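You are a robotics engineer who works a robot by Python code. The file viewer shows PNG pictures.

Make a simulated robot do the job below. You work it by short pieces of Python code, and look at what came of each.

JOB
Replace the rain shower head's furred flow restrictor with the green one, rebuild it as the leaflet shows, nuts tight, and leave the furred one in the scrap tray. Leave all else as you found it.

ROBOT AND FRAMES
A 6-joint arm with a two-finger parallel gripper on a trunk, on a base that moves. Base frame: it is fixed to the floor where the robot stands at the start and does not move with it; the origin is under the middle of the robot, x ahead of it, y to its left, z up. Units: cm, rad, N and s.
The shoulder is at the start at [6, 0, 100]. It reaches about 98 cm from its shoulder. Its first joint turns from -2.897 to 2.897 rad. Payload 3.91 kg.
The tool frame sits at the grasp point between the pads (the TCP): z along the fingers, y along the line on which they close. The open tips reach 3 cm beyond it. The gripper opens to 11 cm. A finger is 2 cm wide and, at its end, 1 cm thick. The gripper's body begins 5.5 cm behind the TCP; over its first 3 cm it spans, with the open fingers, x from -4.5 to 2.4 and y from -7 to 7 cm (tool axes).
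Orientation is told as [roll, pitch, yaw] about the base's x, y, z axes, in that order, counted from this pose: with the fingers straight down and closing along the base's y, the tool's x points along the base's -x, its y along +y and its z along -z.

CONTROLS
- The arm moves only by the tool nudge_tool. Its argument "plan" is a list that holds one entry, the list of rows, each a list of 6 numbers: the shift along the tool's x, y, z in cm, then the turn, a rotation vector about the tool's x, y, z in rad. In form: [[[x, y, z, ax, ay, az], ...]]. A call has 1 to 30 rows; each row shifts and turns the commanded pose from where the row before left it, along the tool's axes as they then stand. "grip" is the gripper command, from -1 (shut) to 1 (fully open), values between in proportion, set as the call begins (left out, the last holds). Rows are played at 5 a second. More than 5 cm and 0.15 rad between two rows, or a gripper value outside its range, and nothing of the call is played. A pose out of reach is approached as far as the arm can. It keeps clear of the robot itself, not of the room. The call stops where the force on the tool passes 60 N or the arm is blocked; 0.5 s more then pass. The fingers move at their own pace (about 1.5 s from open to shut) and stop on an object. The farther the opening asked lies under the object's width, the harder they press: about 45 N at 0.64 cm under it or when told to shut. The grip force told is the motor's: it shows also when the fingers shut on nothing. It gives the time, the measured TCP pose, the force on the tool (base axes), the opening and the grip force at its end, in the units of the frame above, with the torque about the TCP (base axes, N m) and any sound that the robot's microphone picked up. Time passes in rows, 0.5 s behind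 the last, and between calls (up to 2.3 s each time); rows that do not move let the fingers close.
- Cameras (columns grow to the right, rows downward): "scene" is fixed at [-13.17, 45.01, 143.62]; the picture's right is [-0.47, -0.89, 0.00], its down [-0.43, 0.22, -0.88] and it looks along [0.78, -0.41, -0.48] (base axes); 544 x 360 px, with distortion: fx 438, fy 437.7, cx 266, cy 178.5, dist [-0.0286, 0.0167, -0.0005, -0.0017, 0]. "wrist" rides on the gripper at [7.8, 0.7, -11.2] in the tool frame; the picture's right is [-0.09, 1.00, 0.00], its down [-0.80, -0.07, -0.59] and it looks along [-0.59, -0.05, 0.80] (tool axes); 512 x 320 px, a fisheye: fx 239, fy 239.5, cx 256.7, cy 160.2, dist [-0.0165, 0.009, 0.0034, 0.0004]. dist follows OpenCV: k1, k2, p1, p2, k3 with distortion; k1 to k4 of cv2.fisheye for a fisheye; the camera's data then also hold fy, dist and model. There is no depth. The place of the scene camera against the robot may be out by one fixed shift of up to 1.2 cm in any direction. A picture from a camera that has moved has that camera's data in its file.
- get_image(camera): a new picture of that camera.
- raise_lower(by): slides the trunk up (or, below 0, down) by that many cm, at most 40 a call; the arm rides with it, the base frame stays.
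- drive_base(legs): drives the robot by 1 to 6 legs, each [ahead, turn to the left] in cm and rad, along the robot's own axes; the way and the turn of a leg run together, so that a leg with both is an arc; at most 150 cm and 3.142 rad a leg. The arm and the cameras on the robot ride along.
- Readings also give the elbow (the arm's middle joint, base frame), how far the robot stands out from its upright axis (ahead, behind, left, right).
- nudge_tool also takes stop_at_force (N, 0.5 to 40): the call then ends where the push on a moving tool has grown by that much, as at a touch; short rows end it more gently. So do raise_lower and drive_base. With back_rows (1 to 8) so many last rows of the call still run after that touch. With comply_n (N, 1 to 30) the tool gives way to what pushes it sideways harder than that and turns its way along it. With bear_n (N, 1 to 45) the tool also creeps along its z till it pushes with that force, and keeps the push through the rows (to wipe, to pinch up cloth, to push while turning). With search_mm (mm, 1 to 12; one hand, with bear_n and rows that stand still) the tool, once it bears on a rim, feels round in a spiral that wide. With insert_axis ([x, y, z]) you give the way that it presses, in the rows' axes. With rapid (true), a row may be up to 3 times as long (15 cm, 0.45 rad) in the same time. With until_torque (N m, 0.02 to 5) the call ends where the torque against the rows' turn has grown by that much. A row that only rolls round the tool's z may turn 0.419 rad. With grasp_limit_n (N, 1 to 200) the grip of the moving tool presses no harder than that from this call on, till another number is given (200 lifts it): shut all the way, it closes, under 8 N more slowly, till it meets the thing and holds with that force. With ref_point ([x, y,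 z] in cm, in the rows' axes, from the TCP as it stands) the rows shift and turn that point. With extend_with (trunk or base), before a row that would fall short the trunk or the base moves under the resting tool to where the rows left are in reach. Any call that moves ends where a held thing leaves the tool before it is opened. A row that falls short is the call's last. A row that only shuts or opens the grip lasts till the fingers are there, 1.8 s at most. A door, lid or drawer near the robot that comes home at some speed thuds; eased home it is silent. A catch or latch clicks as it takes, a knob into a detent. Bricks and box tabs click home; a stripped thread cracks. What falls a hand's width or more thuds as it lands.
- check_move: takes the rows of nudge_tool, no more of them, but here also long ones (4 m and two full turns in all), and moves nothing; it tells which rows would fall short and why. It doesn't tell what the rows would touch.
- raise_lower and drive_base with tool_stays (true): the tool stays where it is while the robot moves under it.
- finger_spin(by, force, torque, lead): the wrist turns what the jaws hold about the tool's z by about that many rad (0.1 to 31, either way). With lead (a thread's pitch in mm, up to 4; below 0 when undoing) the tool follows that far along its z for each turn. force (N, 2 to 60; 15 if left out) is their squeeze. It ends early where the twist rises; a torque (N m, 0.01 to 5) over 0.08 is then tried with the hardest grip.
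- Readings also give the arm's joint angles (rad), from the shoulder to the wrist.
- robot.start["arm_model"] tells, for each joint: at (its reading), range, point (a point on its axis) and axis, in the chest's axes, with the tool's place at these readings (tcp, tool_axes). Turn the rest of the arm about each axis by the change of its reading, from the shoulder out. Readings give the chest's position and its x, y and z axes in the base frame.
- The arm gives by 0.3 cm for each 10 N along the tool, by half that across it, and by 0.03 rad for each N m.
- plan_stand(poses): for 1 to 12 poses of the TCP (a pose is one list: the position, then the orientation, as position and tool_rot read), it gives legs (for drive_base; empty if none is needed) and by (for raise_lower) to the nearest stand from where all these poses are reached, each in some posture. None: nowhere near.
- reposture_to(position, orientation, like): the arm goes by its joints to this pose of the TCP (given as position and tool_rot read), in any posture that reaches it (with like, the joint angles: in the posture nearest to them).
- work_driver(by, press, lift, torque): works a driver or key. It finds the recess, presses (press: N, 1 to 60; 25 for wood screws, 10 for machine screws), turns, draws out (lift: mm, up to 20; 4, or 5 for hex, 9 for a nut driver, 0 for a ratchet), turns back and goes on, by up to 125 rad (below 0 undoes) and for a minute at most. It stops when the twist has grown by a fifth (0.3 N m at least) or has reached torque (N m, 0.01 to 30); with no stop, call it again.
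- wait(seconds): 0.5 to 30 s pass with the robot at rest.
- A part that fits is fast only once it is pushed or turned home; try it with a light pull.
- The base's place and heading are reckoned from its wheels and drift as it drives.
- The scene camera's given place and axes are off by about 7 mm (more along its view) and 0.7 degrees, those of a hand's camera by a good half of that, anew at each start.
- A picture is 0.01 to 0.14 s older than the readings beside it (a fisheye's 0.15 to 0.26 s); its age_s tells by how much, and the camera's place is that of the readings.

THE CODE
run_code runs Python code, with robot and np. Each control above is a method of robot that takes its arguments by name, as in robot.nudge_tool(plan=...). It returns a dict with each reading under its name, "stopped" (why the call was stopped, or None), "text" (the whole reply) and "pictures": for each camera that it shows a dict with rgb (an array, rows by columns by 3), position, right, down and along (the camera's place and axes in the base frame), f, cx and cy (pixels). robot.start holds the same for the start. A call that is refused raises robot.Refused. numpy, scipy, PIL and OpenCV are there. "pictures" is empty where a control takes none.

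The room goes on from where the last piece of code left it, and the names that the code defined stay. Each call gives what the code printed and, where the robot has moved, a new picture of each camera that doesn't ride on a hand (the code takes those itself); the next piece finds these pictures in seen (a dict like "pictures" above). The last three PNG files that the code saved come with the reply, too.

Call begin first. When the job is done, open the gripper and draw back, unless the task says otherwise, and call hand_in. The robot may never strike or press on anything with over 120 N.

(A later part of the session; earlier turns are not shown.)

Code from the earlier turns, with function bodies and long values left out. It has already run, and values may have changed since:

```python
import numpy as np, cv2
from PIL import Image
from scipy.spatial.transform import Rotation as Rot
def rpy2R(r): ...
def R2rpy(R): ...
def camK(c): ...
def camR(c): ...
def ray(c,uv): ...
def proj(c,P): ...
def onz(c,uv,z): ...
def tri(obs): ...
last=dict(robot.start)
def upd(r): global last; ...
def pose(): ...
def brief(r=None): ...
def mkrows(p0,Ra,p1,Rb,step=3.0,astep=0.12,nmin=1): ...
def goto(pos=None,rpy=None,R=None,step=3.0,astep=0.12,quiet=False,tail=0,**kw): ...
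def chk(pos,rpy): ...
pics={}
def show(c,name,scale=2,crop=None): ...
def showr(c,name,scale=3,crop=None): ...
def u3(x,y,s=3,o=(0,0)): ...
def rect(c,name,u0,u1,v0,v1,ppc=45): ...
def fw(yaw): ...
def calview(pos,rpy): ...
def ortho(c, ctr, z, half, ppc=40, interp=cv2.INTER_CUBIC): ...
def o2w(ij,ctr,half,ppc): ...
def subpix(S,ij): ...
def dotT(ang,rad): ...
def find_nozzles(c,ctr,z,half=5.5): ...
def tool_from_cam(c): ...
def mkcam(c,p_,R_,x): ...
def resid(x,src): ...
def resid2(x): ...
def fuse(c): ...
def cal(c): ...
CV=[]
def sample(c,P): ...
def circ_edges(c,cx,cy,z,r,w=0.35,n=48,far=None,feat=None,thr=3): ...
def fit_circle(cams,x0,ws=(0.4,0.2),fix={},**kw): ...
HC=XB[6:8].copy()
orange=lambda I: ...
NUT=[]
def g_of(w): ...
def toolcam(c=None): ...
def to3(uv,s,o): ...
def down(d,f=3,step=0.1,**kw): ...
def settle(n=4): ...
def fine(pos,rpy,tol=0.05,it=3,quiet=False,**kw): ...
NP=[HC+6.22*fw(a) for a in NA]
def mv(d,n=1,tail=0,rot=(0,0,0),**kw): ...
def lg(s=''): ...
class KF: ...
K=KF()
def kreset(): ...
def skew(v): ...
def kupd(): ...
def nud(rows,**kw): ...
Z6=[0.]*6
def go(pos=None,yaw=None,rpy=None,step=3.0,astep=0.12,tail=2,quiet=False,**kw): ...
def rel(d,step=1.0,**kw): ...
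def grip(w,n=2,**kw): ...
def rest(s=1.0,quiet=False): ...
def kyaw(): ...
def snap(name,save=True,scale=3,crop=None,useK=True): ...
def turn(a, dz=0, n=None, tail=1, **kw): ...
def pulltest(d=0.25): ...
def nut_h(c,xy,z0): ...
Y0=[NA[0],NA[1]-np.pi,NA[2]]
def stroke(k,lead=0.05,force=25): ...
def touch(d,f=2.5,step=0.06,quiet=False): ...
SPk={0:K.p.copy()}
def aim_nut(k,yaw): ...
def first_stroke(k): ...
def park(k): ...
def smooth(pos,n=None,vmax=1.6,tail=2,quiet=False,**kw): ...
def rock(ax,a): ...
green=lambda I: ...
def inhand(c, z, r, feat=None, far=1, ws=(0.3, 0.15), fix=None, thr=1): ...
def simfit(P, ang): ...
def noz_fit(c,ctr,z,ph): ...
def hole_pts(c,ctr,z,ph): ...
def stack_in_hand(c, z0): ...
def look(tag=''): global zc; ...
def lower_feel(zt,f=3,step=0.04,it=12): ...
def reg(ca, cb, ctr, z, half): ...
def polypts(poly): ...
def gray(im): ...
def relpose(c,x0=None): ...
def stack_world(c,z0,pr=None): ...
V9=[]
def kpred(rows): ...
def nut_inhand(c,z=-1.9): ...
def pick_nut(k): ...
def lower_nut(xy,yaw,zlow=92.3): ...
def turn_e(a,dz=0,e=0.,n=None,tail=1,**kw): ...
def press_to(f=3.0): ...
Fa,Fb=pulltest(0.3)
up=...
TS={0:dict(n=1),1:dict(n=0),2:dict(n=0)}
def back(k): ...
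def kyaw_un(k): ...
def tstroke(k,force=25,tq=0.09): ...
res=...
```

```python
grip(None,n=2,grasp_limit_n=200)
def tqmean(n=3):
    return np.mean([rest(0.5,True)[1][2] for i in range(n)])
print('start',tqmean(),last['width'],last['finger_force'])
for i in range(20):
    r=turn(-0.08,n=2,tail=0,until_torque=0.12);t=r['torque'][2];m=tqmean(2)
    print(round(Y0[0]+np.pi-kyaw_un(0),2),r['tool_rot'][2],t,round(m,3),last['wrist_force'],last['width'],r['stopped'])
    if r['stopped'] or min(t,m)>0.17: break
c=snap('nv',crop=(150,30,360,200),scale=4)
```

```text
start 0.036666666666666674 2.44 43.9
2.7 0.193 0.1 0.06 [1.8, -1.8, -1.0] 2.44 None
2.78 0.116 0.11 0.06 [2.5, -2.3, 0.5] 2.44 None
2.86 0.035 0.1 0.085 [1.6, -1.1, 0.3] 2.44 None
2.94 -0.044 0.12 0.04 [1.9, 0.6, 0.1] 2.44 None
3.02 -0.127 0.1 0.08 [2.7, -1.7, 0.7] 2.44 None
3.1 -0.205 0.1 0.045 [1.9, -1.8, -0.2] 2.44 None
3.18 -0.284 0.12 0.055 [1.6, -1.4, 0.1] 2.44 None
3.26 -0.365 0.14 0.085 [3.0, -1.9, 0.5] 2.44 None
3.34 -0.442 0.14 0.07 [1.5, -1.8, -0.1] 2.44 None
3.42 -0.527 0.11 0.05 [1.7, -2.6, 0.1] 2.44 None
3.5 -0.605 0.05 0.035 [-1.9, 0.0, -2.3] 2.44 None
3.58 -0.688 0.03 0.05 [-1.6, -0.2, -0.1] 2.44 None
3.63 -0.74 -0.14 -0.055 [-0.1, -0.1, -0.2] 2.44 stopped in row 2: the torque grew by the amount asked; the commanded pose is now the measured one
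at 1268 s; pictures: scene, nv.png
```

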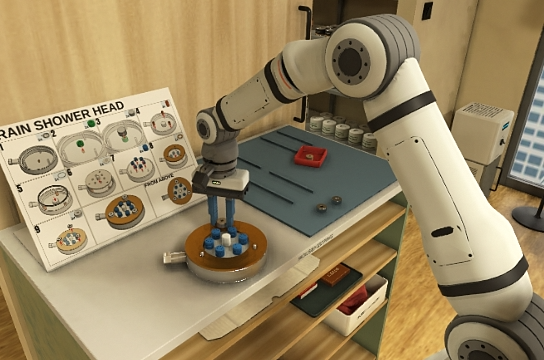

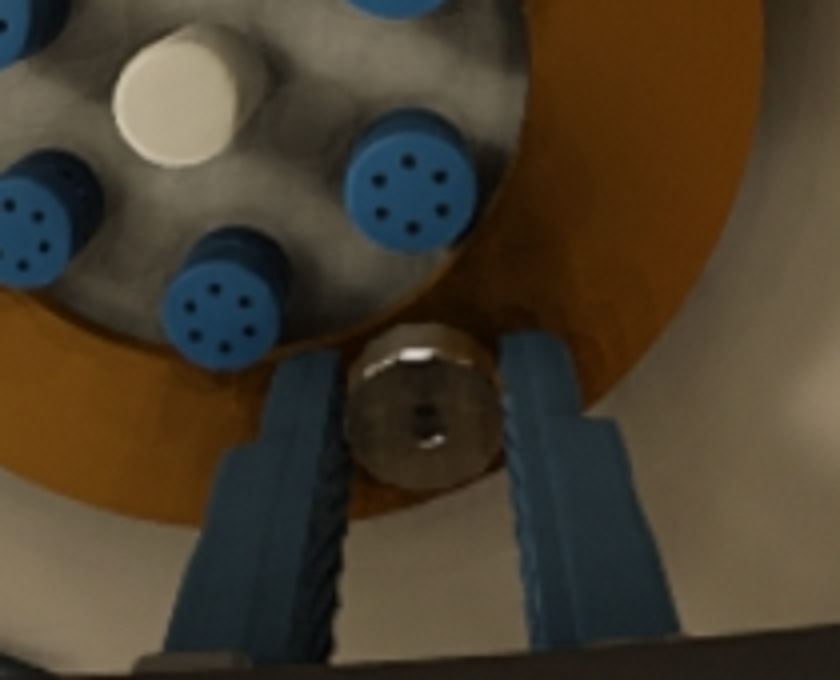

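```python
print(last['text'])
y0=kyaw()
for i in range(16):
    r=turn(-0.005,n=1,tail=0);t=r['torque'][2]
    print(round(y0-kyaw(),3),r['tool_rot'][2],r['torque'],r['wrist_force'],r['width'],r['stopped'])
    if r['stopped'] or t>0.25: break
```

```text
clock: 1268.1
position: [60.53, 16.5, 92.3]
tool_rot: [-0.002, -0.002, -0.739]
wrist_force: [-0.1, -0.1, -0.2]
mean force: [-0.73, -0.07, 0.6]
torque: [0.02, 0.02, -0.05]
width: 2.44
finger_force: 43.7
joint angles: [-0.295, 0.569, 0.0, 1.628, -0.002, 0.944, 1.031]
elbow: [29.61, 7.46, 131.5]
trunk travel left (down, up): [-42.3, 18.7]
robot x, y, heading: [0.1, 0.58, -0.001]
stands out: [66.0, 26.0, 26.3, 26.3]
chest position: [-0.04, -0.11, 99.76]
chest axes: [[1.0, 0.0001, -0.0001], [-0.0001, 1.0, 0.0], [0.0001, 0.0, 1.0]]
0.005 -0.739 [0.05, 0.01, -0.05] [-0.6, 0.1, 1.5] 2.44 None
0.01 -0.74 [0.01, 0.02, 0.17] [-0.1, -0.1, 3.3] 2.44 None
0.015 -0.746 [-0.02, 0.01, 0.11] [0.4, -0.3, 3.2] 2.44 None
0.02 -0.748 [0.01, 0.03, 0.1] [-1.4, -0.7, 3.7] 2.44 None
0.025 -0.751 [-0.03, 0.01, 0.17] [-0.2, -0.7, 3.4] 2.44 None
0.03 -0.754 [0.02, 0.01, 0.17] [0.0, -0.2, 2.5] 2.44 None
0.035 -0.759 [-0.02, 0.03, 0.16] [3.7, 0.3, 2.5] 2.44 None
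0.04 -0.767 [-0.02, 0.02, 0.13] [0.1, -1.1, 3.3] 2.44 None
0.045 -0.77 [-0.03, 0.01, 0.16] [0.9, -1.5, 3.3] 2.44 None
0.05 -0.775 [0.0, 0.07, 0.12] [2.4, -2.0, 3.7] 2.44 None
0.055 -0.782 [0.0, 0.05, 0.18] [-0.1, 0.7, 2.9] 2.44 None
0.06 -0.786 [0.0, -0.01, 0.17] [-0.1, -0.9, 3.2] 2.44 None
0.065 -0.79 [0.0, 0.02, 0.14] [0.0, -0.6, 2.7] 2.44 None
0.07 -0.796 [0.0, 0.0, 0.14] [-0.7, 0.9, 3.5] 2.44 None
0.075 -0.803 [0.0, 0.01, 0.17] [-0.1, 0.9, 3.7] 2.44 None
0.08 -0.808 [0.0, 0.02, 0.17] [-0.3, 0.3, 3.4] 2.44 None
at 1275 s; pictures: scene
```

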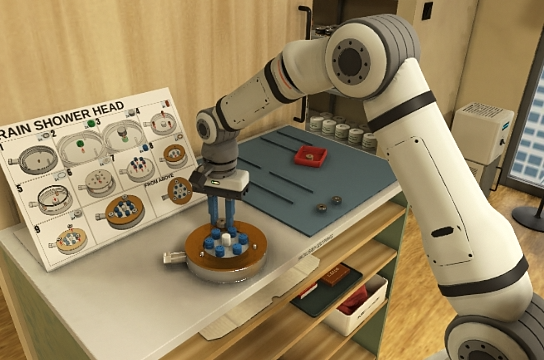

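```python
log=[]
for i in range(9):
    r=turn(0.005,n=1,tail=0);log.append(r['torque'][2])
print('loosen',log)
log=[]
for i in range(14):
    r=turn(-0.005,n=1,tail=0);log.append(r['torque'][2])
print('tighten',log)
brief()
```

```text
loosen [0.08, -0.1, 0.0, -0.11, -0.13, -0.15, -0.12, -0.14, -0.12]
tighten [0.02, 0.14, 0.06, 0.15, 0.19, 0.15, 0.16, 0.16, 0.14, 0.16, 0.17, 0.17, 0.15, 0.18]
t 1282.9 pos [60.53, 16.5, 92.3] rot [-0.002, -0.004, -0.83] F [0.3, 0.3, 3.9] T [-0.02, 0.02, 0.18] w 2.44 gf 43.8 stop None
at 1283 s; pictures: scene
```

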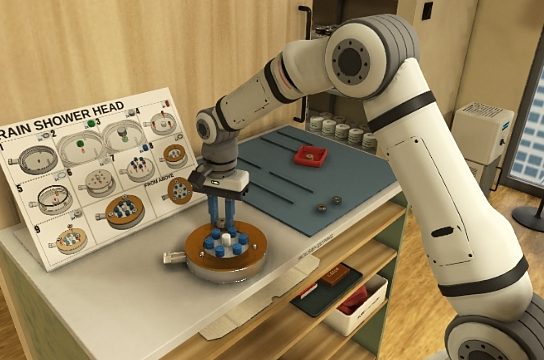

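```python
def release_up(k):
    grip(2.9);rest(0.5)
    go([*K.p[:2],94.2],step=0.4,stop_at_force=5)
FY={0:kyaw()}
release_up(0)
def pick_nut(k):
    grip(3.6)
    go([*K.p[:2],97],quiet=True)
    go([*SPk[k][:2],97],0.3,quiet=True,astep=0.14)
    es=[]
    for z in (93,92.2,91.5,90.9):
        go([*SPk[k][:2],z],0.3,step=1.5,quiet=True)
        c=snap('n',save=False)
        x,n,e=fit_circle([c],[*SPk[k][:2],87.15,1.3],ws=(0.3,0.2),feat=lambda I:-(I[...,0]-I[...,2]),far=1,fix={2:87.15},thr=1)
        x2=fit_circle([c],[*x[:2],87.15,0.34],ws=(0.2,0.12),fix={2:87.15},thr=1)[0]
        es.append(0.5*(x[:2]+x2[:2])-c['tcp'][0][:2]+K.p[:2]);print(x,x2,es[-1]-SPk[k][:2])
    xy=np.mean(es[1:],0)
    go([*xy,89.15],0.3,step=0.3,stop_at_force=3)
    grip(None,n=3,grasp_limit_n=25);rest(0.8)
    c=snap('pk%d'%k,save=False)
    rel([0,0,2],step=0.4,quiet=True);go([*K.p[:2],97],step=1.5,quiet=True)
    return c
c=pick_nut(1)
go([*NP[1],97],Y0[1]+np.pi,astep=0.14,quiet=True)
for z in (97.6,97.0): go([*NP[1],z],Y0[1]+np.pi,quiet=True)
brief()
c=snap('nv',save=False)
print(nut_inhand(pics['held1'],-2.04),nut_inhand(pics['pk1'],-2.04),nut_inhand(c,-2.04))
print(simfit(*noz_fit(c,HC,90.05,0.27)),c['tcp'][0],K.p)
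Image.fromarray(np.hstack([pics[n]['rgb'][70:170,205:305] for n in ('lift1','nv')])).resize((1600,800),Image.BICUBIC).save('m2.png')
```

```text
t 1284.4 pos [60.44, 16.5, 92.13] rot [-0.001, -0.004, -0.841] F [0.6, 0.9, 0.0] T [0.01, 0.01, -0.02] w 2.85 gf 0.0 stop None
t 1286.2 pos [60.42, 16.49, 94.22] rot [-0.001, -0.004, -0.841] F [-0.6, 0.6, 0.4] T [0.02, -0.01, 0.0] w 2.85 gf 0.1 stop None
[59.761 -9.377 87.15   1.261] [59.718 -9.379 87.15   0.307] [0.175 0.166]
[59.703 -9.349 87.15   1.272] [59.693 -9.339 87.15   0.333] [0.095 0.158]
[59.668 -9.402 87.15   1.274] [59.631 -9.403 87.15   0.317] [0.067 0.126]
[59.776 -9.395 87.15   1.272] [59.743 -9.363 87.15   0.326] [0.158 0.107]
t 1295.5 pos [59.48, -9.46, 89.08] rot [-0.002, 0.003, 0.3] F [-0.2, 0.1, 0.0] T [-0.04, -0.01, -0.01] w 3.57 gf 0.1 stop None
t 1297.9 pos [59.53, -9.38, 89.25] rot [-0.002, 0.003, 0.3] F [-0.7, -0.7, 0.5] T [-0.01, 0.01, 0.01] w 2.33 gf 21.8 stop None
t 1305.1 pos [52.9, 24.05, 97.09] rot [-0.002, 0.001, 1.843] F [0.2, -0.2, 0.0] T [0.02, 0.0, 0.03] w 2.33 gf 22.0 stop None
[ 0.168  0.025 -2.04   0.351] [ 0.155  0.022 -2.04   0.354] [ 0.162  0.016 -2.04   0.364]
[54.506 18.199  3.516  0.272  0.004] [52.87  24.059 97.041] [52.849 24.076 97.017]
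at 1305 s; pictures: scene, m2.png
```

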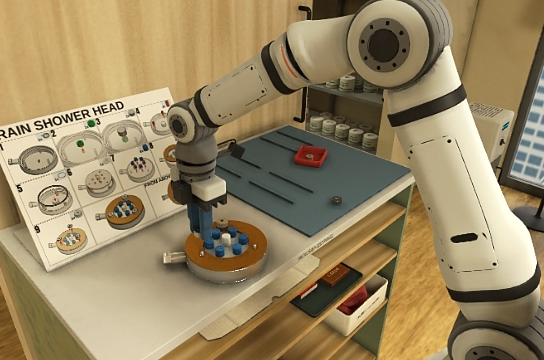

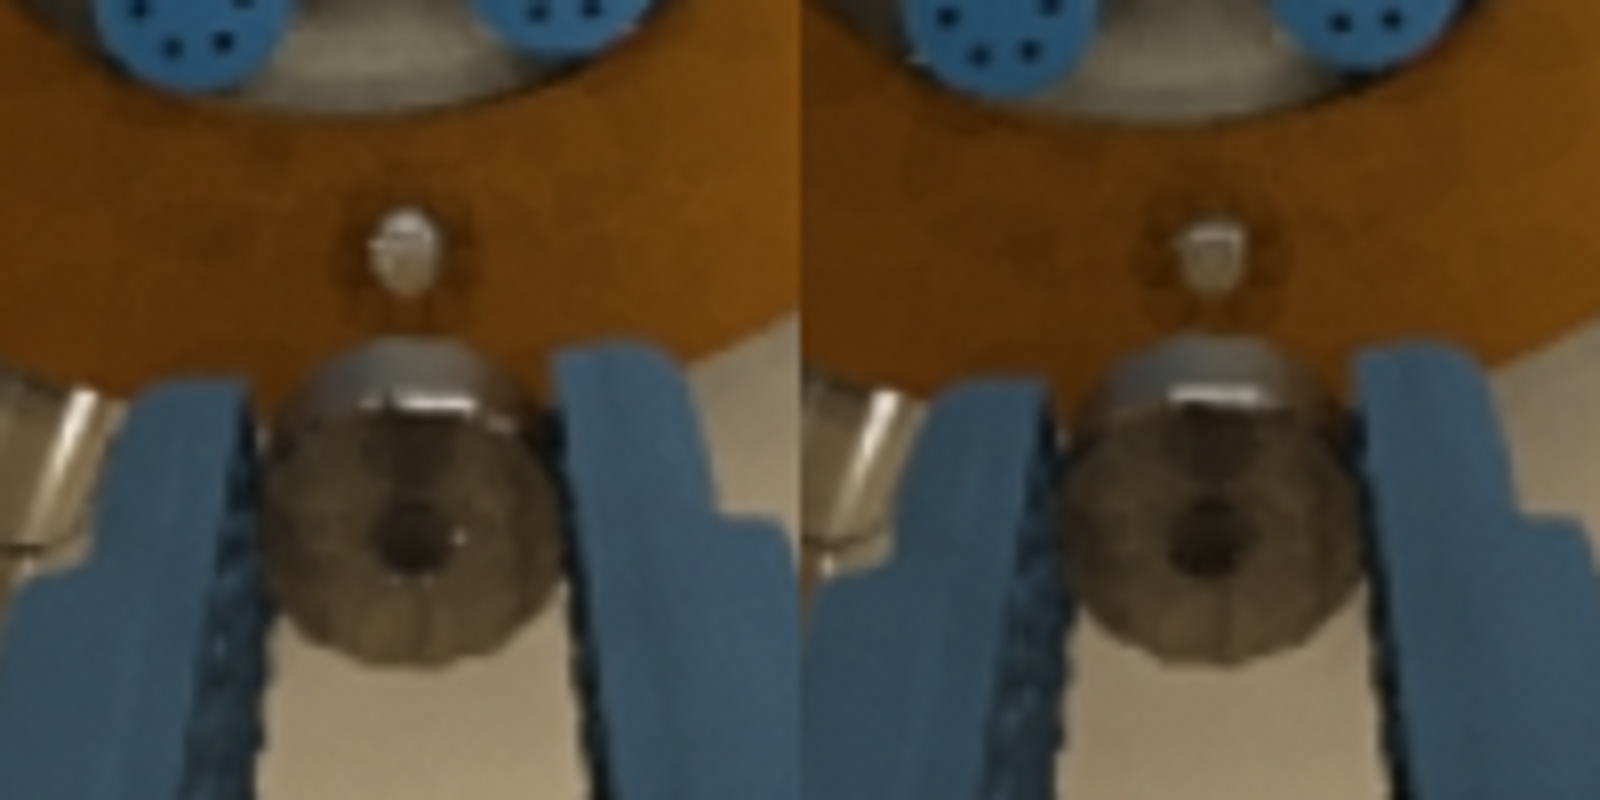

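```python
def start_thread(k,e):
    print(press_to(3.5),K.p)
    for i in range(6):
        r=turn_e(-np.pi/6,dz=-0.05/6-0.004,e=e,n=3);print(K.p,r['wrist_force'],r['torque'],r['stopped'])
        if r['stopped']: return False
    up=0;rel([0,0,0.2],tail=1,quiet=True)
    for i in range(4):
        rel([0,0,0.1],tail=1,quiet=True);F,T=rest(0.6,True);print(K.p,F)
        if F[2]<-3.3: 
            rel([0,0,-0.2],tail=1,quiet=True);TS[k]['n']=1;return True
    return False
lower_nut(NP[1]+np.array([0.01,-0.07]),Y0[1]+np.pi)
ok=False
if K.p[2]<92.95: ok=start_thread(1,0.08)
print(ok)
c=snap('nv',crop=(150,30,360,200),scale=4)
```

```text
[52.844 24.02  92.66 ] [52.74, 24.02, 92.66] [-0.1 -1.   1. ] [-0.01 -0.01  0.03] True
[ 2.2 -0.9  4. ] [52.827 24.019 92.543]
[52.786 24.019 92.531] [2.0, -1.3, 3.2] [-0.05, 0.0, 0.04] None
[52.745 24.039 92.54 ] [1.5, -1.2, 3.1] [-0.09, -0.15, -0.01] None
[52.727 24.073 92.538] [0.6, -0.4, 3.3] [-0.06, 0.03, 0.0] None
[52.726 24.115 92.525] [0.3, 0.4, 0.3] [0.03, 0.0, 0.05] None
[52.751 24.143 92.533] [0.2, -0.4, 1.3] [0.05, -0.01, 0.03] None
[52.78  24.151 92.544] [1.5, -1.4, 0.4] [0.01, 0.03, 0.07] None
[52.78  24.151 92.844] [ 2.5 -1.8 -2.9]
[52.78  24.151 92.944] [ 3.4 -1.3 -6. ]
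True
at 1326 s; pictures: scene, nv.png
```

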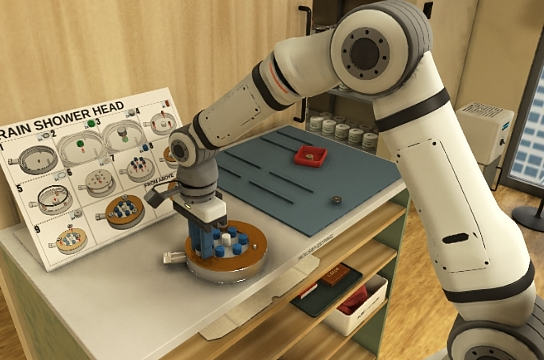

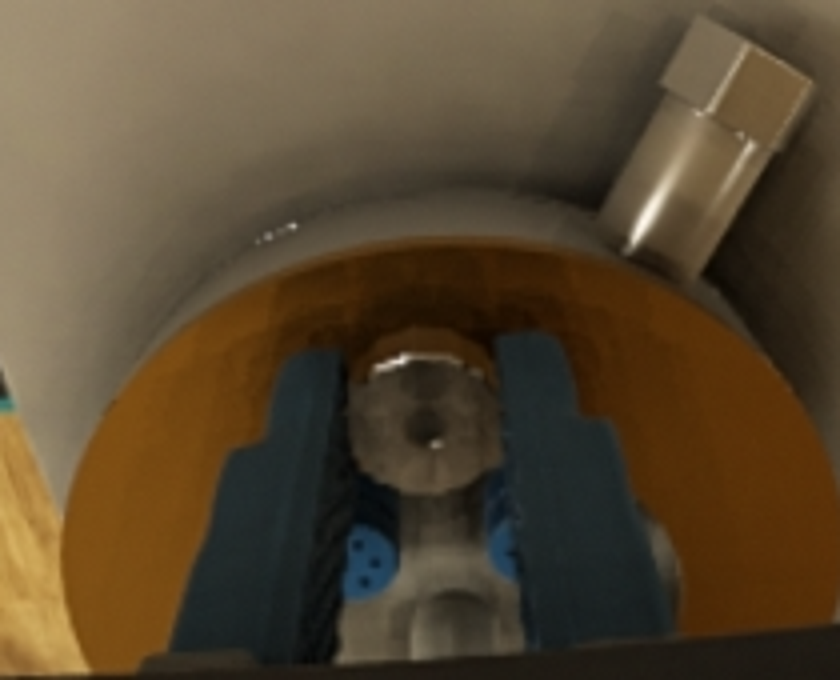

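```python
back(1)
for i in range(9):
    res=tstroke(1)
    if res!='on': break
print(res,TS)
def tighten(k,target=0.165,maxa=1.6,da=0.02):
    grip(None,n=2,grasp_limit_n=200);y0=kyaw_un(k);log=[];tot=0
    while tot<maxa:
        r=turn(-da,n=1,tail=0);tot+=da;log.append(r['torque'][2])
        if r['stopped'] or log[-1]>target+0.12: print('!!',r['text']);break
        if len(log)>=5 and np.median(log[-5:])>=target: break
    print('turned',round(tot,2),'yaw',kyaw_un(k)-Y0[k],[round(float(np.median(log[i:i+5])),2) for i in range(0,len(log),5)],log[-6:],last['width'])
c=snap('nv',crop=(150,30,360,200),scale=4)
```

```text
1 2 w 2.32 F0 [-0.5 -0.5  0.1] F [0.6, -2.7, 0.0] [-0.02, -0.01, 0.04, 0.01, 0.02, 0.03]
1 3 w 2.33 F0 [-0.2 -0.8  2.7] F [0.3, -1.0, 3.2] [0.05, 0.0, 0.06, 0.03, 0.04, 0.02]
1 4 w 2.32 F0 [-0.5  0.   1.2] F [-2.0, -2.7, 0.7] [0.02, 0.04, 0.01, 0.01, 0.03, 0.01]
1 5 w 2.33 F0 [-0.2 -0.2 -0.3] F [-1.4, -0.3, -2.5] [0.05, 0.02, 0.06, 0.03, 0.04, -0.06]
1 6 w 2.31 F0 [-1.4 -2.1  0.8] F [-1.1, -0.5, -5.3] [-0.02, -0.02, -0.03, 0.02, 0.03, 0.03]
1 7 w 2.34 F0 [-3.1  0.5  0.4] F [-2.3, -4.0, -3.0] [0.05, 0.06, 0.01, -0.03, 0.04, 0.0]
1 7 F0 [-1.9 -2.5 -0.2] [0.02, 0.06, 0.03, 0.07, 0.06, 0.1] None turned 3.141317010694707
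torque {0: {'n': 7}, 1: {'n': 7}, 2: {'n': 0}}
at 1434 s; pictures: scene, nv.png
```

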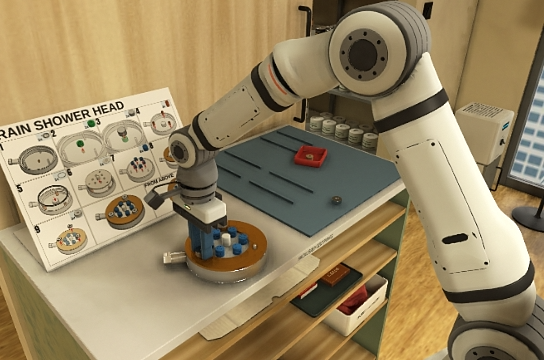

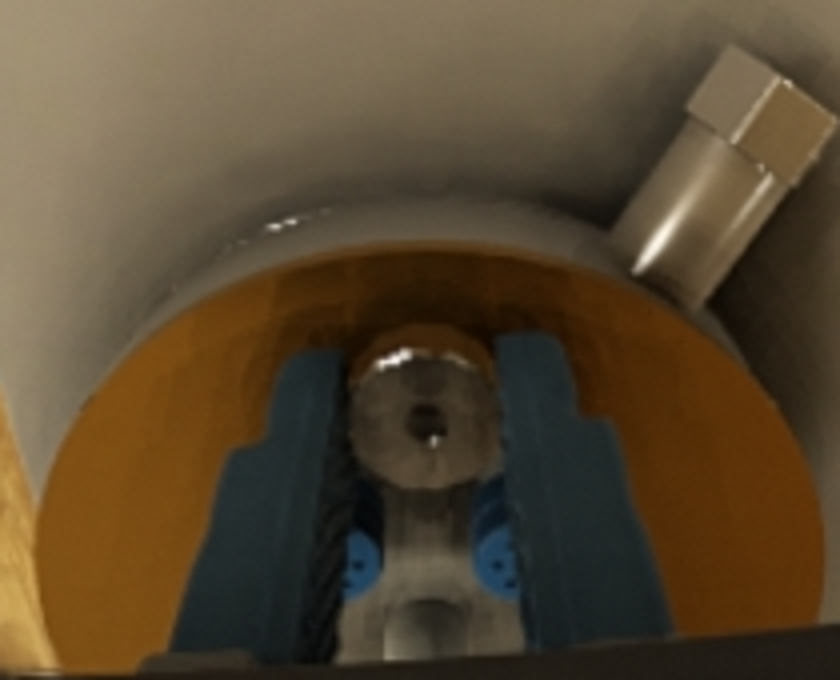

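```python
brief();print(R2rpy(K.R),Y0[1],pics['nv']['tcp'][0],R2rpy(pics['nv']['tcp'][1]))
grip(3.2);rest(0.5)
go([*K.p[:2],96.5],step=0.6,quiet=True)
def measure_head(yaws=(-1.3,-0.2,0.9)):
    out=[];vs=[]
    for yaw in yaws:
        go([*HC,97.0],yaw,quiet=True,grip=1,astep=0.14);go([*HC,96.5],yaw,quiet=True)
        c=snap('r',save=False);vs.append(c)
        o=find_nozzles(c,HC,90.05,6.0);ctr=np.mean([x[0] for x in o],0)
        ph=np.angle(np.mean([np.exp(6j*np.arctan2(*(x[0]-ctr)[::-1])) for x in o]))/6
        out.append(simfit(*noz_fit(c,ctr,90.05,ph)));print(out[-1])
    return np.mean(out,0),vs
m,vs=measure_head();print(m)
Image.fromarray(np.hstack([ortho(v,HC,88.76,11,36) for v in (V9[0],vs[1])])).save('m.png')
```

```text
t 1433.9 pos [52.86, 24.09, 92.28] rot [-0.006, 0.0, -1.299] F [-5.1, -1.7, 0.4] T [-0.02, -0.07, 0.1] w 2.33 gf 22.0 stop None
[-0.    -0.    -1.301] -1.301092653589793 [52.827 24.094 92.331] [-0.005 -0.    -1.3  ]
t 1435.5 pos [52.87, 24.09, 92.25] rot [-0.005, 0.0, -1.3] F [-0.2, -0.5, 0.3] T [0.01, 0.0, 0.02] w 3.27 gf 0.0 stop None
[54.415 18.109  3.507  0.272  0.003]
[54.48  18.21   3.508  0.272  0.004]
[54.557 18.154  3.522  0.271  0.004]
[54.484 18.157  3.513  0.272  0.004]
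at 1445 s; pictures: scene, m.png
```

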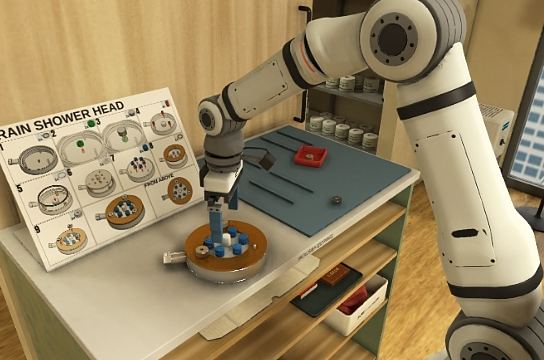

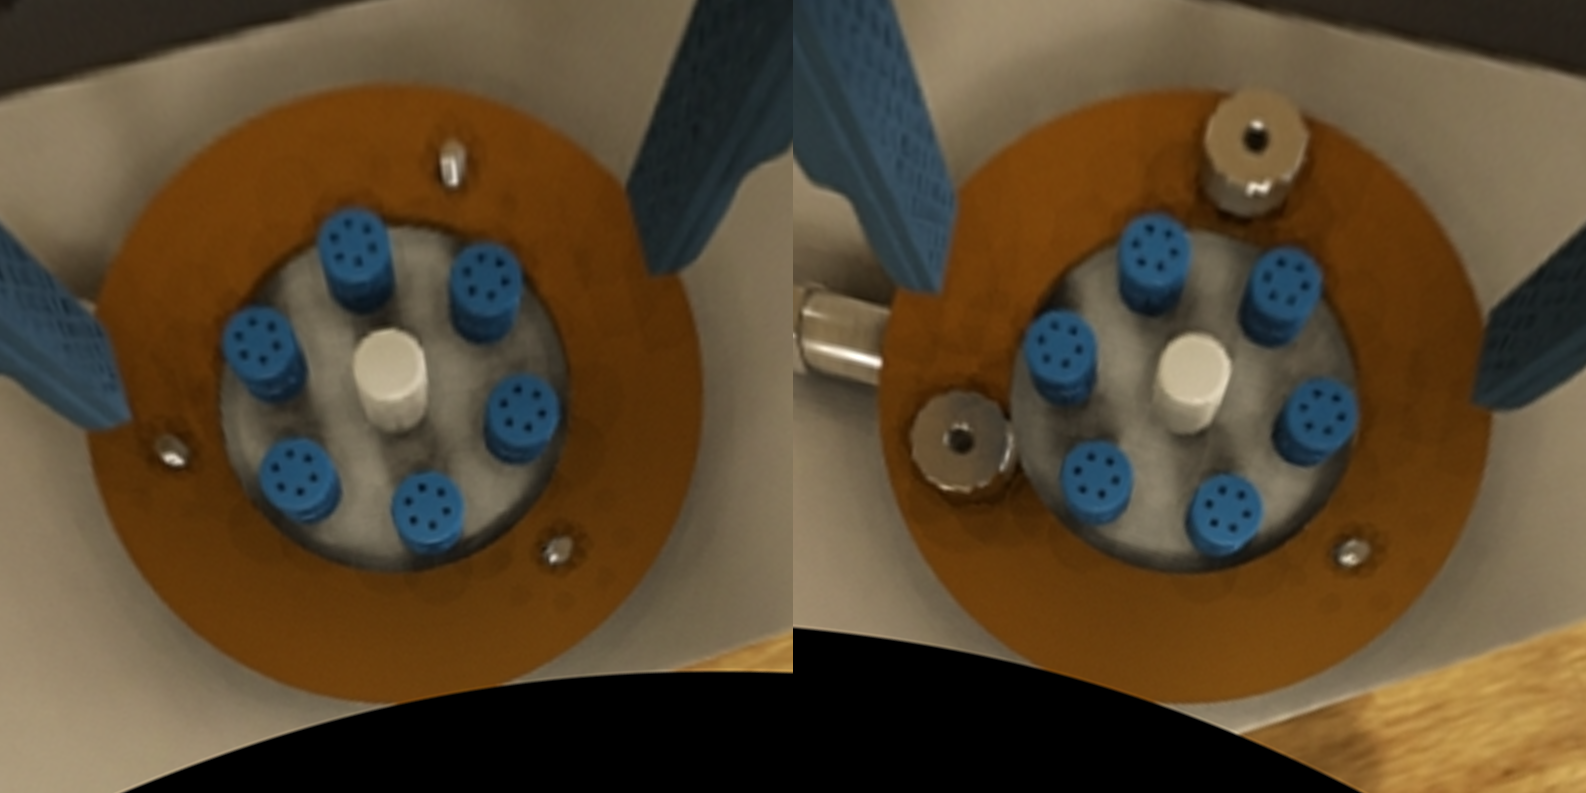

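```python
def regrip(k,yaw=None):
    grip(3.3)
    yaw=Y0[k]+np.pi if yaw is None else yaw
    go([*NP[k],95.5],yaw,quiet=True,astep=0.14)
    go([*NP[k],94.6],yaw,quiet=True);go([*NP[k],93.9],yaw,quiet=True)
    r=go([*NP[k],92.3],yaw,step=0.4,stop_at_force=4)
    return not r['stopped']
if regrip(1):
    tighten(1)
    brief()
```

```text
t 1454.6 pos [52.93, 24.3, 92.35] rot [0.0, 0.002, 1.837] F [0.1, 0.4, 0.1] T [0.01, -0.01, 0.0] w 3.32 gf 0.0 stop None
turned 0.38 yaw 2.7613525219706787 [0.15, 0.12, 0.15, 0.19] [0.15, 0.15, 0.19, 0.14, 0.19, 0.19] 2.31
t 1464.6 pos [52.93, 24.17, 92.22] rot [0.005, 0.001, 1.465] F [-0.2, 0.3, 0.6] T [0.01, 0.03, 0.19] w 2.31 gf 44.7 stop None
at 1465 s; pictures: scene
```

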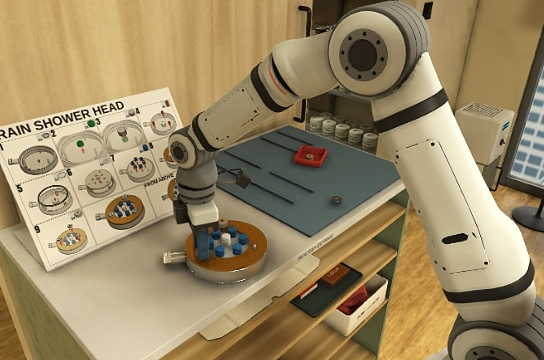

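```python
grip(2.75);rest(0.5);go([*K.p[:2],94.2],step=0.4,stop_at_force=5)
c=pick_nut(2)
go([*NP[2],97],Y0[2]+np.pi,astep=0.14,quiet=True)
for z in (97.6,97.0): go([*NP[2],z],Y0[2]+np.pi,quiet=True)
brief()
c=snap('nv',save=False)
print(nut_inhand(pics['held2'],-2.04),nut_inhand(pics['pk2'],-2.04),nut_inhand(c,-2.04))
Image.fromarray(np.hstack([pics[n]['rgb'][70:170,205:305] for n in ('lift2','nv')])).resize((1600,800),Image.BICUBIC).save('m2.png')
```

```text
t 1465.8 pos [52.94, 24.17, 92.2] rot [0.003, 0.002, 1.462] F [0.0, 0.6, 0.0] T [-0.02, 0.0, -0.04] w 2.69 gf 0.2 stop None
t 1467.4 pos [52.76, 24.04, 94.15] rot [0.003, 0.002, 1.462] F [-0.3, -0.3, 0.2] T [0.0, 0.03, 0.0] w 2.69 gf 0.1 stop None
[ 61.07  -15.042  87.15    1.283] [ 61.06  -15.02   87.15    0.319] [-0.153 -0.068]
[ 61.063 -14.997  87.15    1.256] [ 61.037 -15.003  87.15    0.338] [-0.163 -0.034]
[ 60.99  -15.012  87.15    1.273] [ 60.96  -15.004  87.15    0.312] [-0.178 -0.021]
[ 61.12  -14.978  87.15    1.276] [ 61.109 -14.965  87.15    0.336] [-0.093  0.034]
t 1477.5 pos [61.11, -14.98, 89.1] rot [-0.003, 0.003, 0.298] F [0.5, -0.4, -0.7] T [0.02, -0.02, 0.03] w 3.59 gf 0.1 stop None
t 1479.9 pos [61.2, -15.14, 89.24] rot [-0.003, 0.003, 0.298] F [-0.5, -0.2, 0.3] T [0.01, 0.02, 0.03] w 2.33 gf 21.5 stop None
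t 1486.9 pos [49.89, 13.65, 96.77] rot [-0.006, 0.0, 0.792] F [0.5, 0.0, -0.7] T [0.0, 0.01, -0.02] w 2.33 gf 22.2 stop None
[ 0.012  0.025 -2.04   0.33 ] [-0.029  0.024 -2.04   0.325] [-0.006 -0.    -2.04   0.304]
at 1487 s; pictures: scene, m2.png
```

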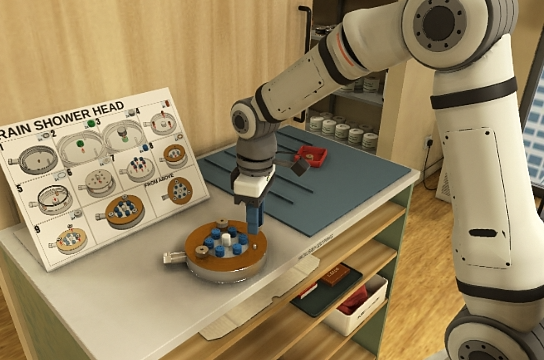

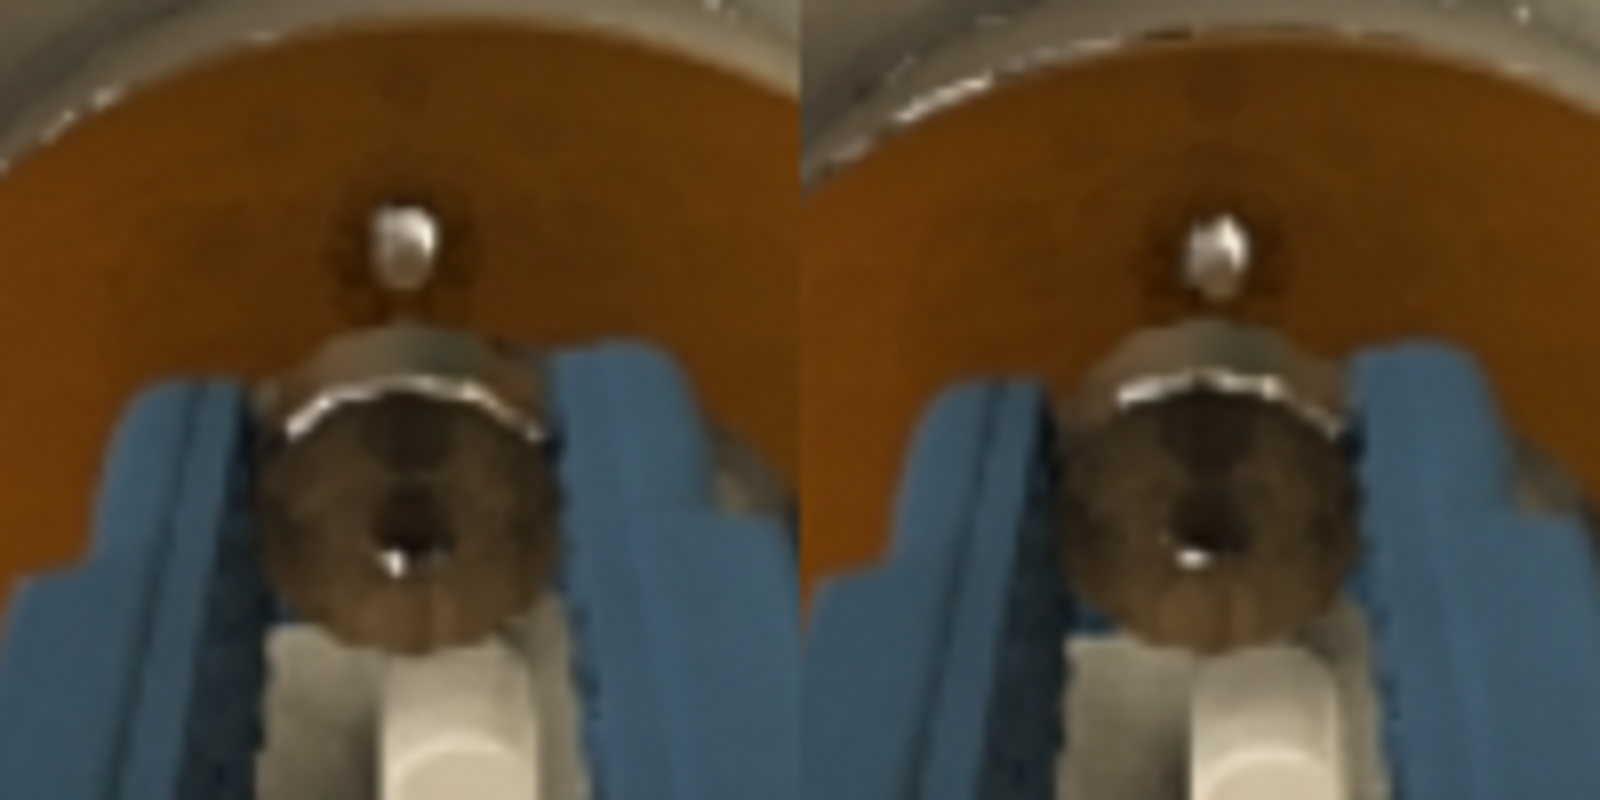

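```python
lower_nut(NP[2]+np.array([-0.03,0.08]),Y0[2]+np.pi)
ok=False
if K.p[2]<92.95: ok=start_thread(2,-0.03)
print(ok)
c=snap('nv',crop=(150,30,360,200),scale=4)
```

```text
[50.125 13.708 92.63 ] [50.28, 13.67, 92.63] [-0.2  0.2 -1.1] [ 0.02 -0.07 -0.01] True
[ 0.9 -1.   5.3] [50.148 13.703 92.363]
[50.162 13.688 92.383] [-0.8, -0.8, 4.8] [-0.02, 0.06, -0.01] None
[50.157 13.674 92.402] [-0.9, -1.3, 5.0] [-0.01, 0.06, 0.03] None
[50.147 13.661 92.403] [-1.4, -1.4, 7.6] [-0.02, 0.09, 0.0] None
[50.134 13.649 92.408] [-0.7, -1.6, 6.7] [0.0, 0.08, 0.04] None
[50.119 13.648 92.396] [-1.2, 0.3, 7.7] [0.01, 0.02, 0.02] None
[50.1   13.651 92.421] [-1.4, 0.1, 4.2] [-0.03, 0.03, 0.0] None
[50.1   13.651 92.721] [-0.9  0.1  0.2]
[50.1   13.651 92.821] [-0.8 -1.1 -5.5]
True
at 1511 s; pictures: scene, nv.png
```

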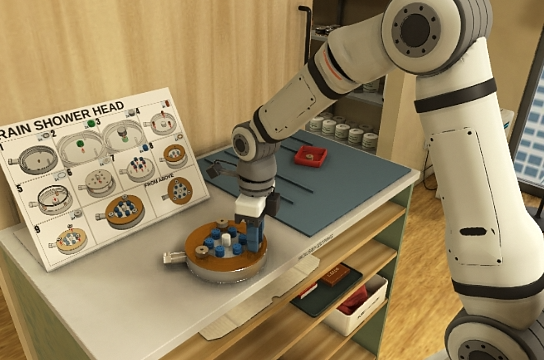

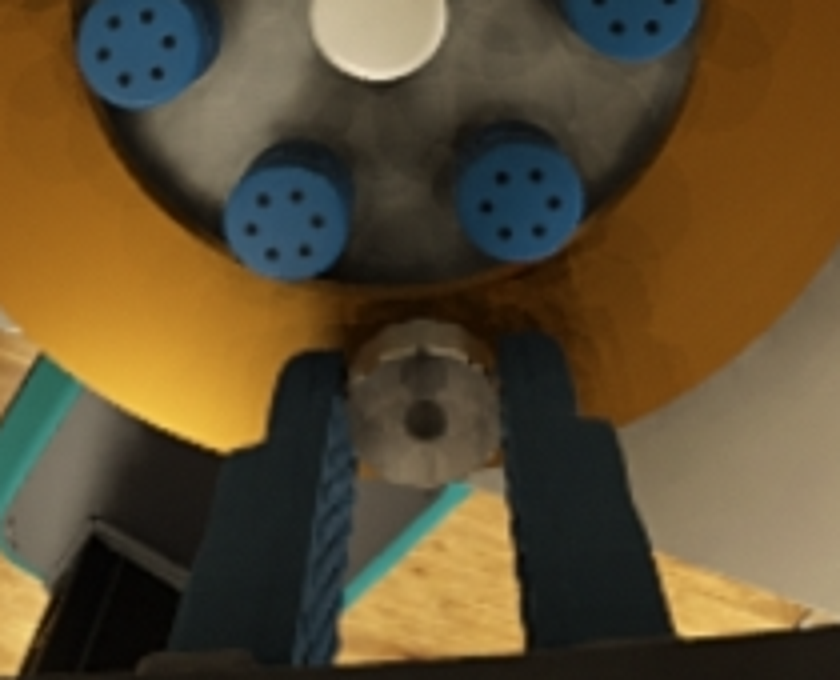

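```python
NP[2]=np.array([50.12,13.65])
back(2)
for i in range(9):
    res=tstroke(2)
    if res!='on': break
print(res,TS);rest(0.6)
c=snap('nv',crop=(150,30,360,200),scale=4)
```

```text
2 2 w 2.35 F0 [-0.6 -0.5  0.4] F [1.4, 2.5, -0.7] [0.04, 0.01, -0.01, 0.0, 0.01, 0.04]
2 3 w 2.33 F0 [-2.3  1.6  0.6] F [-4.3, -0.4, -0.9] [0.03, 0.02, 0.06, 0.02, 0.04, 0.04]
2 4 w 2.33 F0 [-0.4  0.7  0.9] F [1.4, 1.7, 0.4] [0.0, 0.04, 0.01, -0.02, 0.0, 0.03]
2 5 w 2.34 F0 [-3.1  1.5  0.8] F [-2.0, -3.1, 0.7] [0.05, 0.05, 0.01, 0.02, 0.02, -0.02]
2 6 w 2.34 F0 [-0.1 -0.4  0.9] F [-3.5, 1.6, 0.4] [0.04, 0.02, 0.06, -0.01, 0.03, 0.01]
2 7 w 2.34 F0 [ 1.7 -2.3  1. ] F [-0.8, -0.6, -2.9] [0.02, 0.01, -0.04, 0.01, 0.02, 0.03]
2 7 F0 [-0.3  0.   0.9] [0.01, 0.0, -0.01, 0.06, 0.11] None turned 2.618155332093494
torque {0: {'n': 7}, 1: {'n': 7}, 2: {'n': 7}}
t 1613.5 pos [50.09, 13.6, 92.32] rot [0.001, -0.004, -1.824] F [-3.5, 1.1, -3.3] T [0.04, -0.03, 0.05] w 2.32 gf 26.4 stop None
at 1613 s; pictures: scene, nv.png
```

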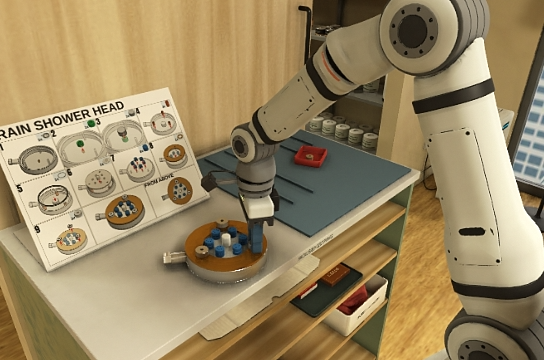

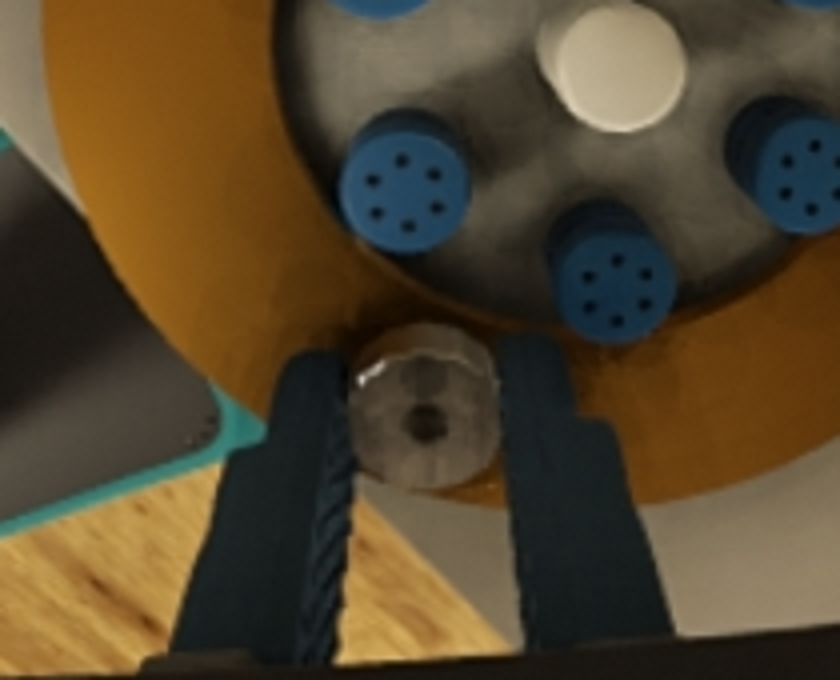

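```python
tighten(2,maxa=0.51)
grip(3.2);rest(0.5);go([*K.p[:2],94.2],step=0.4,stop_at_force=5)
turn(np.pi,n=8)
if regrip(2):
    tighten(2)
    brief()
```

```text
turned 0.52 yaw 0.00343730769770767 [0.09, 0.1, 0.11, 0.11, 0.11, 0.12] [0.09, 0.1, 0.12, 0.14, 0.11, 0.12] 2.3
t 1627.3 pos [50.24, 13.7, 92.43] rot [0.0, -0.003, -2.343] F [0.4, 0.3, 0.0] T [0.0, -0.03, 0.0] w 3.19 gf 0.0 stop None
t 1628.9 pos [50.23, 13.6, 94.24] rot [0.0, -0.003, -2.343] F [0.2, 0.2, 0.3] T [0.0, -0.02, -0.02] w 3.19 gf 0.0 stop None
t 1635.9 pos [50.22, 13.57, 92.28] rot [-0.001, -0.001, 0.791] F [-0.3, 0.3, -0.4] T [0.0, 0.01, -0.04] w 3.31 gf 0.0 stop None
turned 0.36 yaw 2.781310584699538 [0.13, 0.12, 0.16, 0.11] [0.13, 0.17, 0.17, 0.1, 0.11, 0.19] 2.29
t 1645.6 pos [50.04, 13.63, 92.35] rot [0.001, 0.0, 0.436] F [-3.0, 0.8, 1.2] T [0.03, -0.03, 0.19] w 2.29 gf 45.2 stop None
at 1646 s; pictures: scene
```

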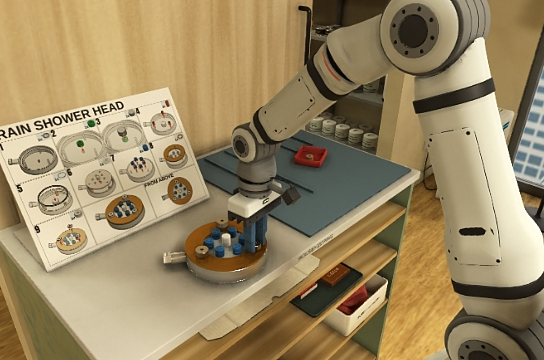

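```python
def final(k,target=0.185,maxa=0.7,da=0.01):
    grip(None,n=2,grasp_limit_n=200);log=[];tot=0
    while tot<maxa:
        r=turn(-da,n=1,tail=0);tot+=da;log.append(r['torque'][2])
        if r['stopped'] or log[-1]>0.33: print('!!',r['text']);break
        if len(log)>=12 and np.median(log[-9:])>=target: break
    print(k,'turned',round(tot,2),[round(float(np.median(log[i:i+8])),3) for i in range(0,len(log),8)],log[-9:],last['width'])
    w=last['width'];grip(w+0.45);rest(0.5,True);go([*K.p[:2],94.4],step=0.4,stop_at_force=5)
final(2)
```

```text
2 turned 0.61 [0.13, 0.155, 0.165, 0.165, 0.165, 0.18, 0.18, 0.19] [0.16, 0.19, 0.2, 0.18, 0.22, 0.19, 0.17, 0.16, 0.2] 2.3
t 1673.3 pos [50.19, 13.64, 94.63] rot [0.0, 0.005, -0.174] F [0.0, 1.1, -0.7] T [0.02, -0.03, 0.0] w 2.7 gf 0.1 stop None
at 1673 s; pictures: scene
```

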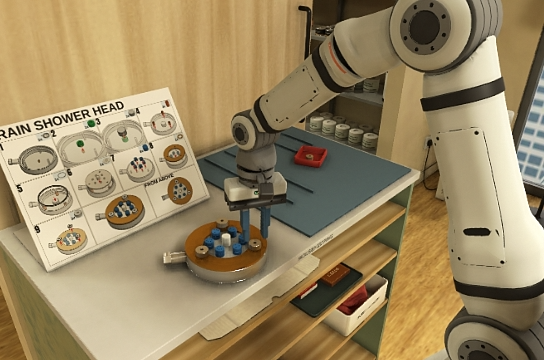

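```python
go([*K.p[:2],95.5],quiet=True)
if regrip(1,Y0[1]+np.pi+0.2): final(1)
go([*K.p[:2],95.5],quiet=True)
if regrip(0,Y0[0]+0.2): final(0)
go([*K.p[:2],96.5],quiet=True)
```

```text
t 1681.7 pos [52.91, 24.11, 92.35] rot [0.0, 0.0, 2.037] F [0.3, -0.2, -0.2] T [0.01, -0.02, -0.01] w 3.3 gf 0.1 stop None
1 turned 0.6 [0.135, 0.165, 0.155, 0.17, 0.165, 0.185, 0.175, 0.185] [0.14, 0.19, 0.16, 0.2, 0.2, 0.18, 0.15, 0.19, 0.22] 2.47
t 1710.5 pos [52.83, 24.12, 94.42] rot [0.001, 0.002, 1.447] F [0.2, -0.2, -0.9] T [0.02, -0.01, 0.02] w 2.93 gf 0.0 stop None
t 1718.1 pos [60.56, 16.56, 92.34] rot [-0.001, -0.001, -0.053] F [0.0, 0.0, 0.0] T [0.0, 0.0, 0.0] w 3.31 gf 0.0 stop None
0 turned 0.4 [0.155, 0.15, 0.175, 0.17, 0.195] [0.17, 0.17, 0.17, 0.21, 0.18, 0.2, 0.19, 0.2, 0.23] 2.47
t 1737.1 pos [60.69, 16.64, 94.22] rot [-0.001, 0.001, -0.447] F [1.0, -1.0, 0.3] T [-0.02, 0.04, 0.02] w 2.91 gf 0.1 stop None
at 1738 s; pictures: scene
```

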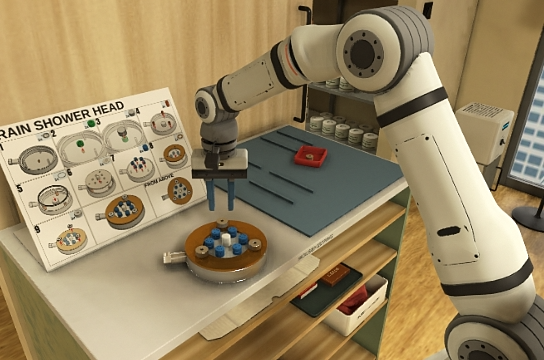

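```python
VF=[]
for yaw,d,z in [(0.3,0.5,96),(-0.5,0.5,96),(-1.3,0.5,96),(-2.0,0.5,96),(1.2,0.5,96),(2.5,0.5,96),(0.3,-1,100)]:
    go([*(HC+d*fw(yaw)),z+0.5],yaw,quiet=True,grip=1,astep=0.14);go([*(HC+d*fw(yaw)),z],yaw,quiet=True)
    VF.append(snap('r',save=False))
print('ring',fit_circle(VF,[*HC,88.76,8.5],ws=(0.4,0.2),feat=lambda I:-orange(I),far=1))
print('knob',fit_circle(VF,[*HC,90.62,0.89],ws=(0.4,0.2),feat=lambda I:-I.mean(-1),far=1))
for k in range(3): print('nut',fit_circle(VF,NUT[k],ws=(0.4,0.3,0.2),feat=orange,far=1),NUT[k])
for c in VF[:3]: print(simfit(*noz_fit(c,HC,90.05,0.27)),len(noz_fit(c,HC,90.05,0.27)[0]))
Image.fromarray(np.hstack([ortho(v,HC,89.6,10,38) for v in (CV[0],VF[0])])).save('m.png')
go([48.14,16.12,97.5],rpy=[0,-0.64,0.3],step=2,tail=3)
c=snap('s2',save=False)
Image.fromarray(np.hstack([pics[n]['rgb'][0:150,150:370] for n in ('s1','s2')])).resize((1760,600),Image.BICUBIC).save('m2.png')
```

```text
clock: 1749.5
position: [54.43, 17.71, 95.9]
tool_rot: [-0.002, 0.004, -2.663]
wrist_force: [0.0, 0.1, -0.7]
torque: [0.02, -0.02, 0.05]
width: 10.94
finger_force: 0.0
joint angles: [-0.351, 0.407, 0.0, 1.787, 0.003, 0.944, 3.011]
elbow: [24.16, 6.64, 135.02]
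out of reach, approached as far as the arm can: row 6 (row 6: joint 6 at its end (1 is at the shoulder); short by 0.2 cm and 0.14 rad)
joints allow a turn about the tool's z of: [0.0, -5.934]
trunk travel left (down, up): [-42.3, 18.7]
robot x, y, heading: [0.1, 0.58, -0.001]
stands out: [64.3, 26.0, 26.3, 26.3]
chest position: [0.01, 0.06, 99.71]
chest axes: [[1.0, 0.0001, -0.0003], [-0.0001, 1.0, -0.0002], [0.0003, 0.0002, 1.0]]
clock: 1749.9
position: [54.51, 17.8, 96.04]
tool_rot: [-0.01, -0.002, -2.672]
wrist_force: [0.1, -0.7, -0.3]
torque: [0.03, -0.01, 0.01]
width: 10.94
finger_force: 0.1
joint angles: [-0.346, 0.408, 0.0, 1.784, 0.012, 0.953, 3.011]
elbow: [24.37, 6.42, 135.09]
out of reach, approached as far as the arm can: row 1 (row 1: joint 6 at its end (1 is at the shoulder); short by 0.1 cm and 0.105 rad)
joints allow a turn about the tool's z of: [0.0, -5.934]
trunk travel left (down, up): [-42.3, 18.7]
robot x, y, heading: [0.1, 0.58, -0.001]
stands out: [64.4, 26.0, 26.3, 26.3]
chest position: [-0.0, 0.05, 99.71]
chest axes: [[1.0, 0.0001, -0.0003], [-0.0001, 1.0, 0.0], [0.0003, 0.0, 1.0]]
clock: 1750.4
position: [54.59, 17.52, 96.04]
tool_rot: [-0.016, 0.005, -2.679]
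wrist_force: [0.0, 0.0, 0.1]
torque: [0.03, 0.01, 0.0]
width: 10.94
finger_force: 0.1
joint angles: [-0.34, 0.405, 0.0, 1.787, 0.021, 0.948, 3.009]
elbow: [24.31, 6.33, 135.09]
out of reach, approached as far as the arm can: row 1 (row 1: joint 6 at its end (1 is at the shoulder); short by 0.2 cm and 0.122 rad)
joints allow a turn about the tool's z of: [0.0, -5.934]
trunk travel left (down, up): [-42.3, 18.7]
robot x, y, heading: [0.1, 0.58, -0.001]
stands out: [64.4, 26.0, 26.3, 26.3]
chest position: [-0.01, 0.03, 99.71]
chest axes: [[1.0, 0.0001, -0.0001], [-0.0001, 1.0, 0.0002], [0.0001, -0.0002, 1.0]]
clock: 1750.8
position: [54.63, 17.51, 96.0]
tool_rot: [-0.023, -0.001, -2.691]
wrist_force: [0.2, 0.4, 0.3]
torque: [-0.02, -0.01, 0.03]
width: 10.94
finger_force: 0.0
joint angles: [-0.337, 0.408, 0.0, 1.782, 0.028, 0.955, 3.011]
elbow: [24.31, 6.78, 135.04]
out of reach, approached as far as the arm can: row 1 (row 1: joint 6 at its end (1 is at the shoulder); short by 0.2 cm and 0.105 rad)
joints allow a turn about the tool's z of: [0.0, -5.934]
trunk travel left (down, up): [-42.3, 18.7]
robot x, y, heading: [0.1, 0.58, -0.001]
stands out: [64.6, 26.0, 26.3, 26.3]
chest position: [0.01, 0.05, 99.71]
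chest axes: [[1.0, 0.0001, -0.0003], [-0.0001, 1.0, 0.0], [0.0003, 0.0, 1.0]]
ring (array([54.522, 18.214, 88.832,  8.487]), 265, np.float64(0.045))
knob (array([54.503, 18.188, 90.703,  0.883]), 182, np.float64(0.021))
nut (array([60.512, 16.55 , 90.367,  1.325]), 142, np.float64(0.033)) [60.544 16.547 90.259  1.332]
nut (array([52.881, 24.112, 90.367,  1.302]), 188, np.float64(0.041)) [52.866 24.115 90.271  1.33 ]
nut (array([50.161, 13.702, 90.23 ,  1.332]), 166, np.float64(0.04)) [50.163 13.66  90.253  1.321]
[54.566 18.262  3.527  0.266  0.005] 6
[54.434 18.206  3.505  0.267  0.005] 6
[54.525 18.145  3.513  0.266  0.004] 6
t 1758.4 pos [48.01, 16.12, 97.56] rot [0.007, -0.646, 0.3] F [-1.2, 0.4, 0.5] T [-0.03, -0.05, -0.01] w 10.94 gf 0.0 stop None
at 1758 s; pictures: scene, m.png, m2.png
```

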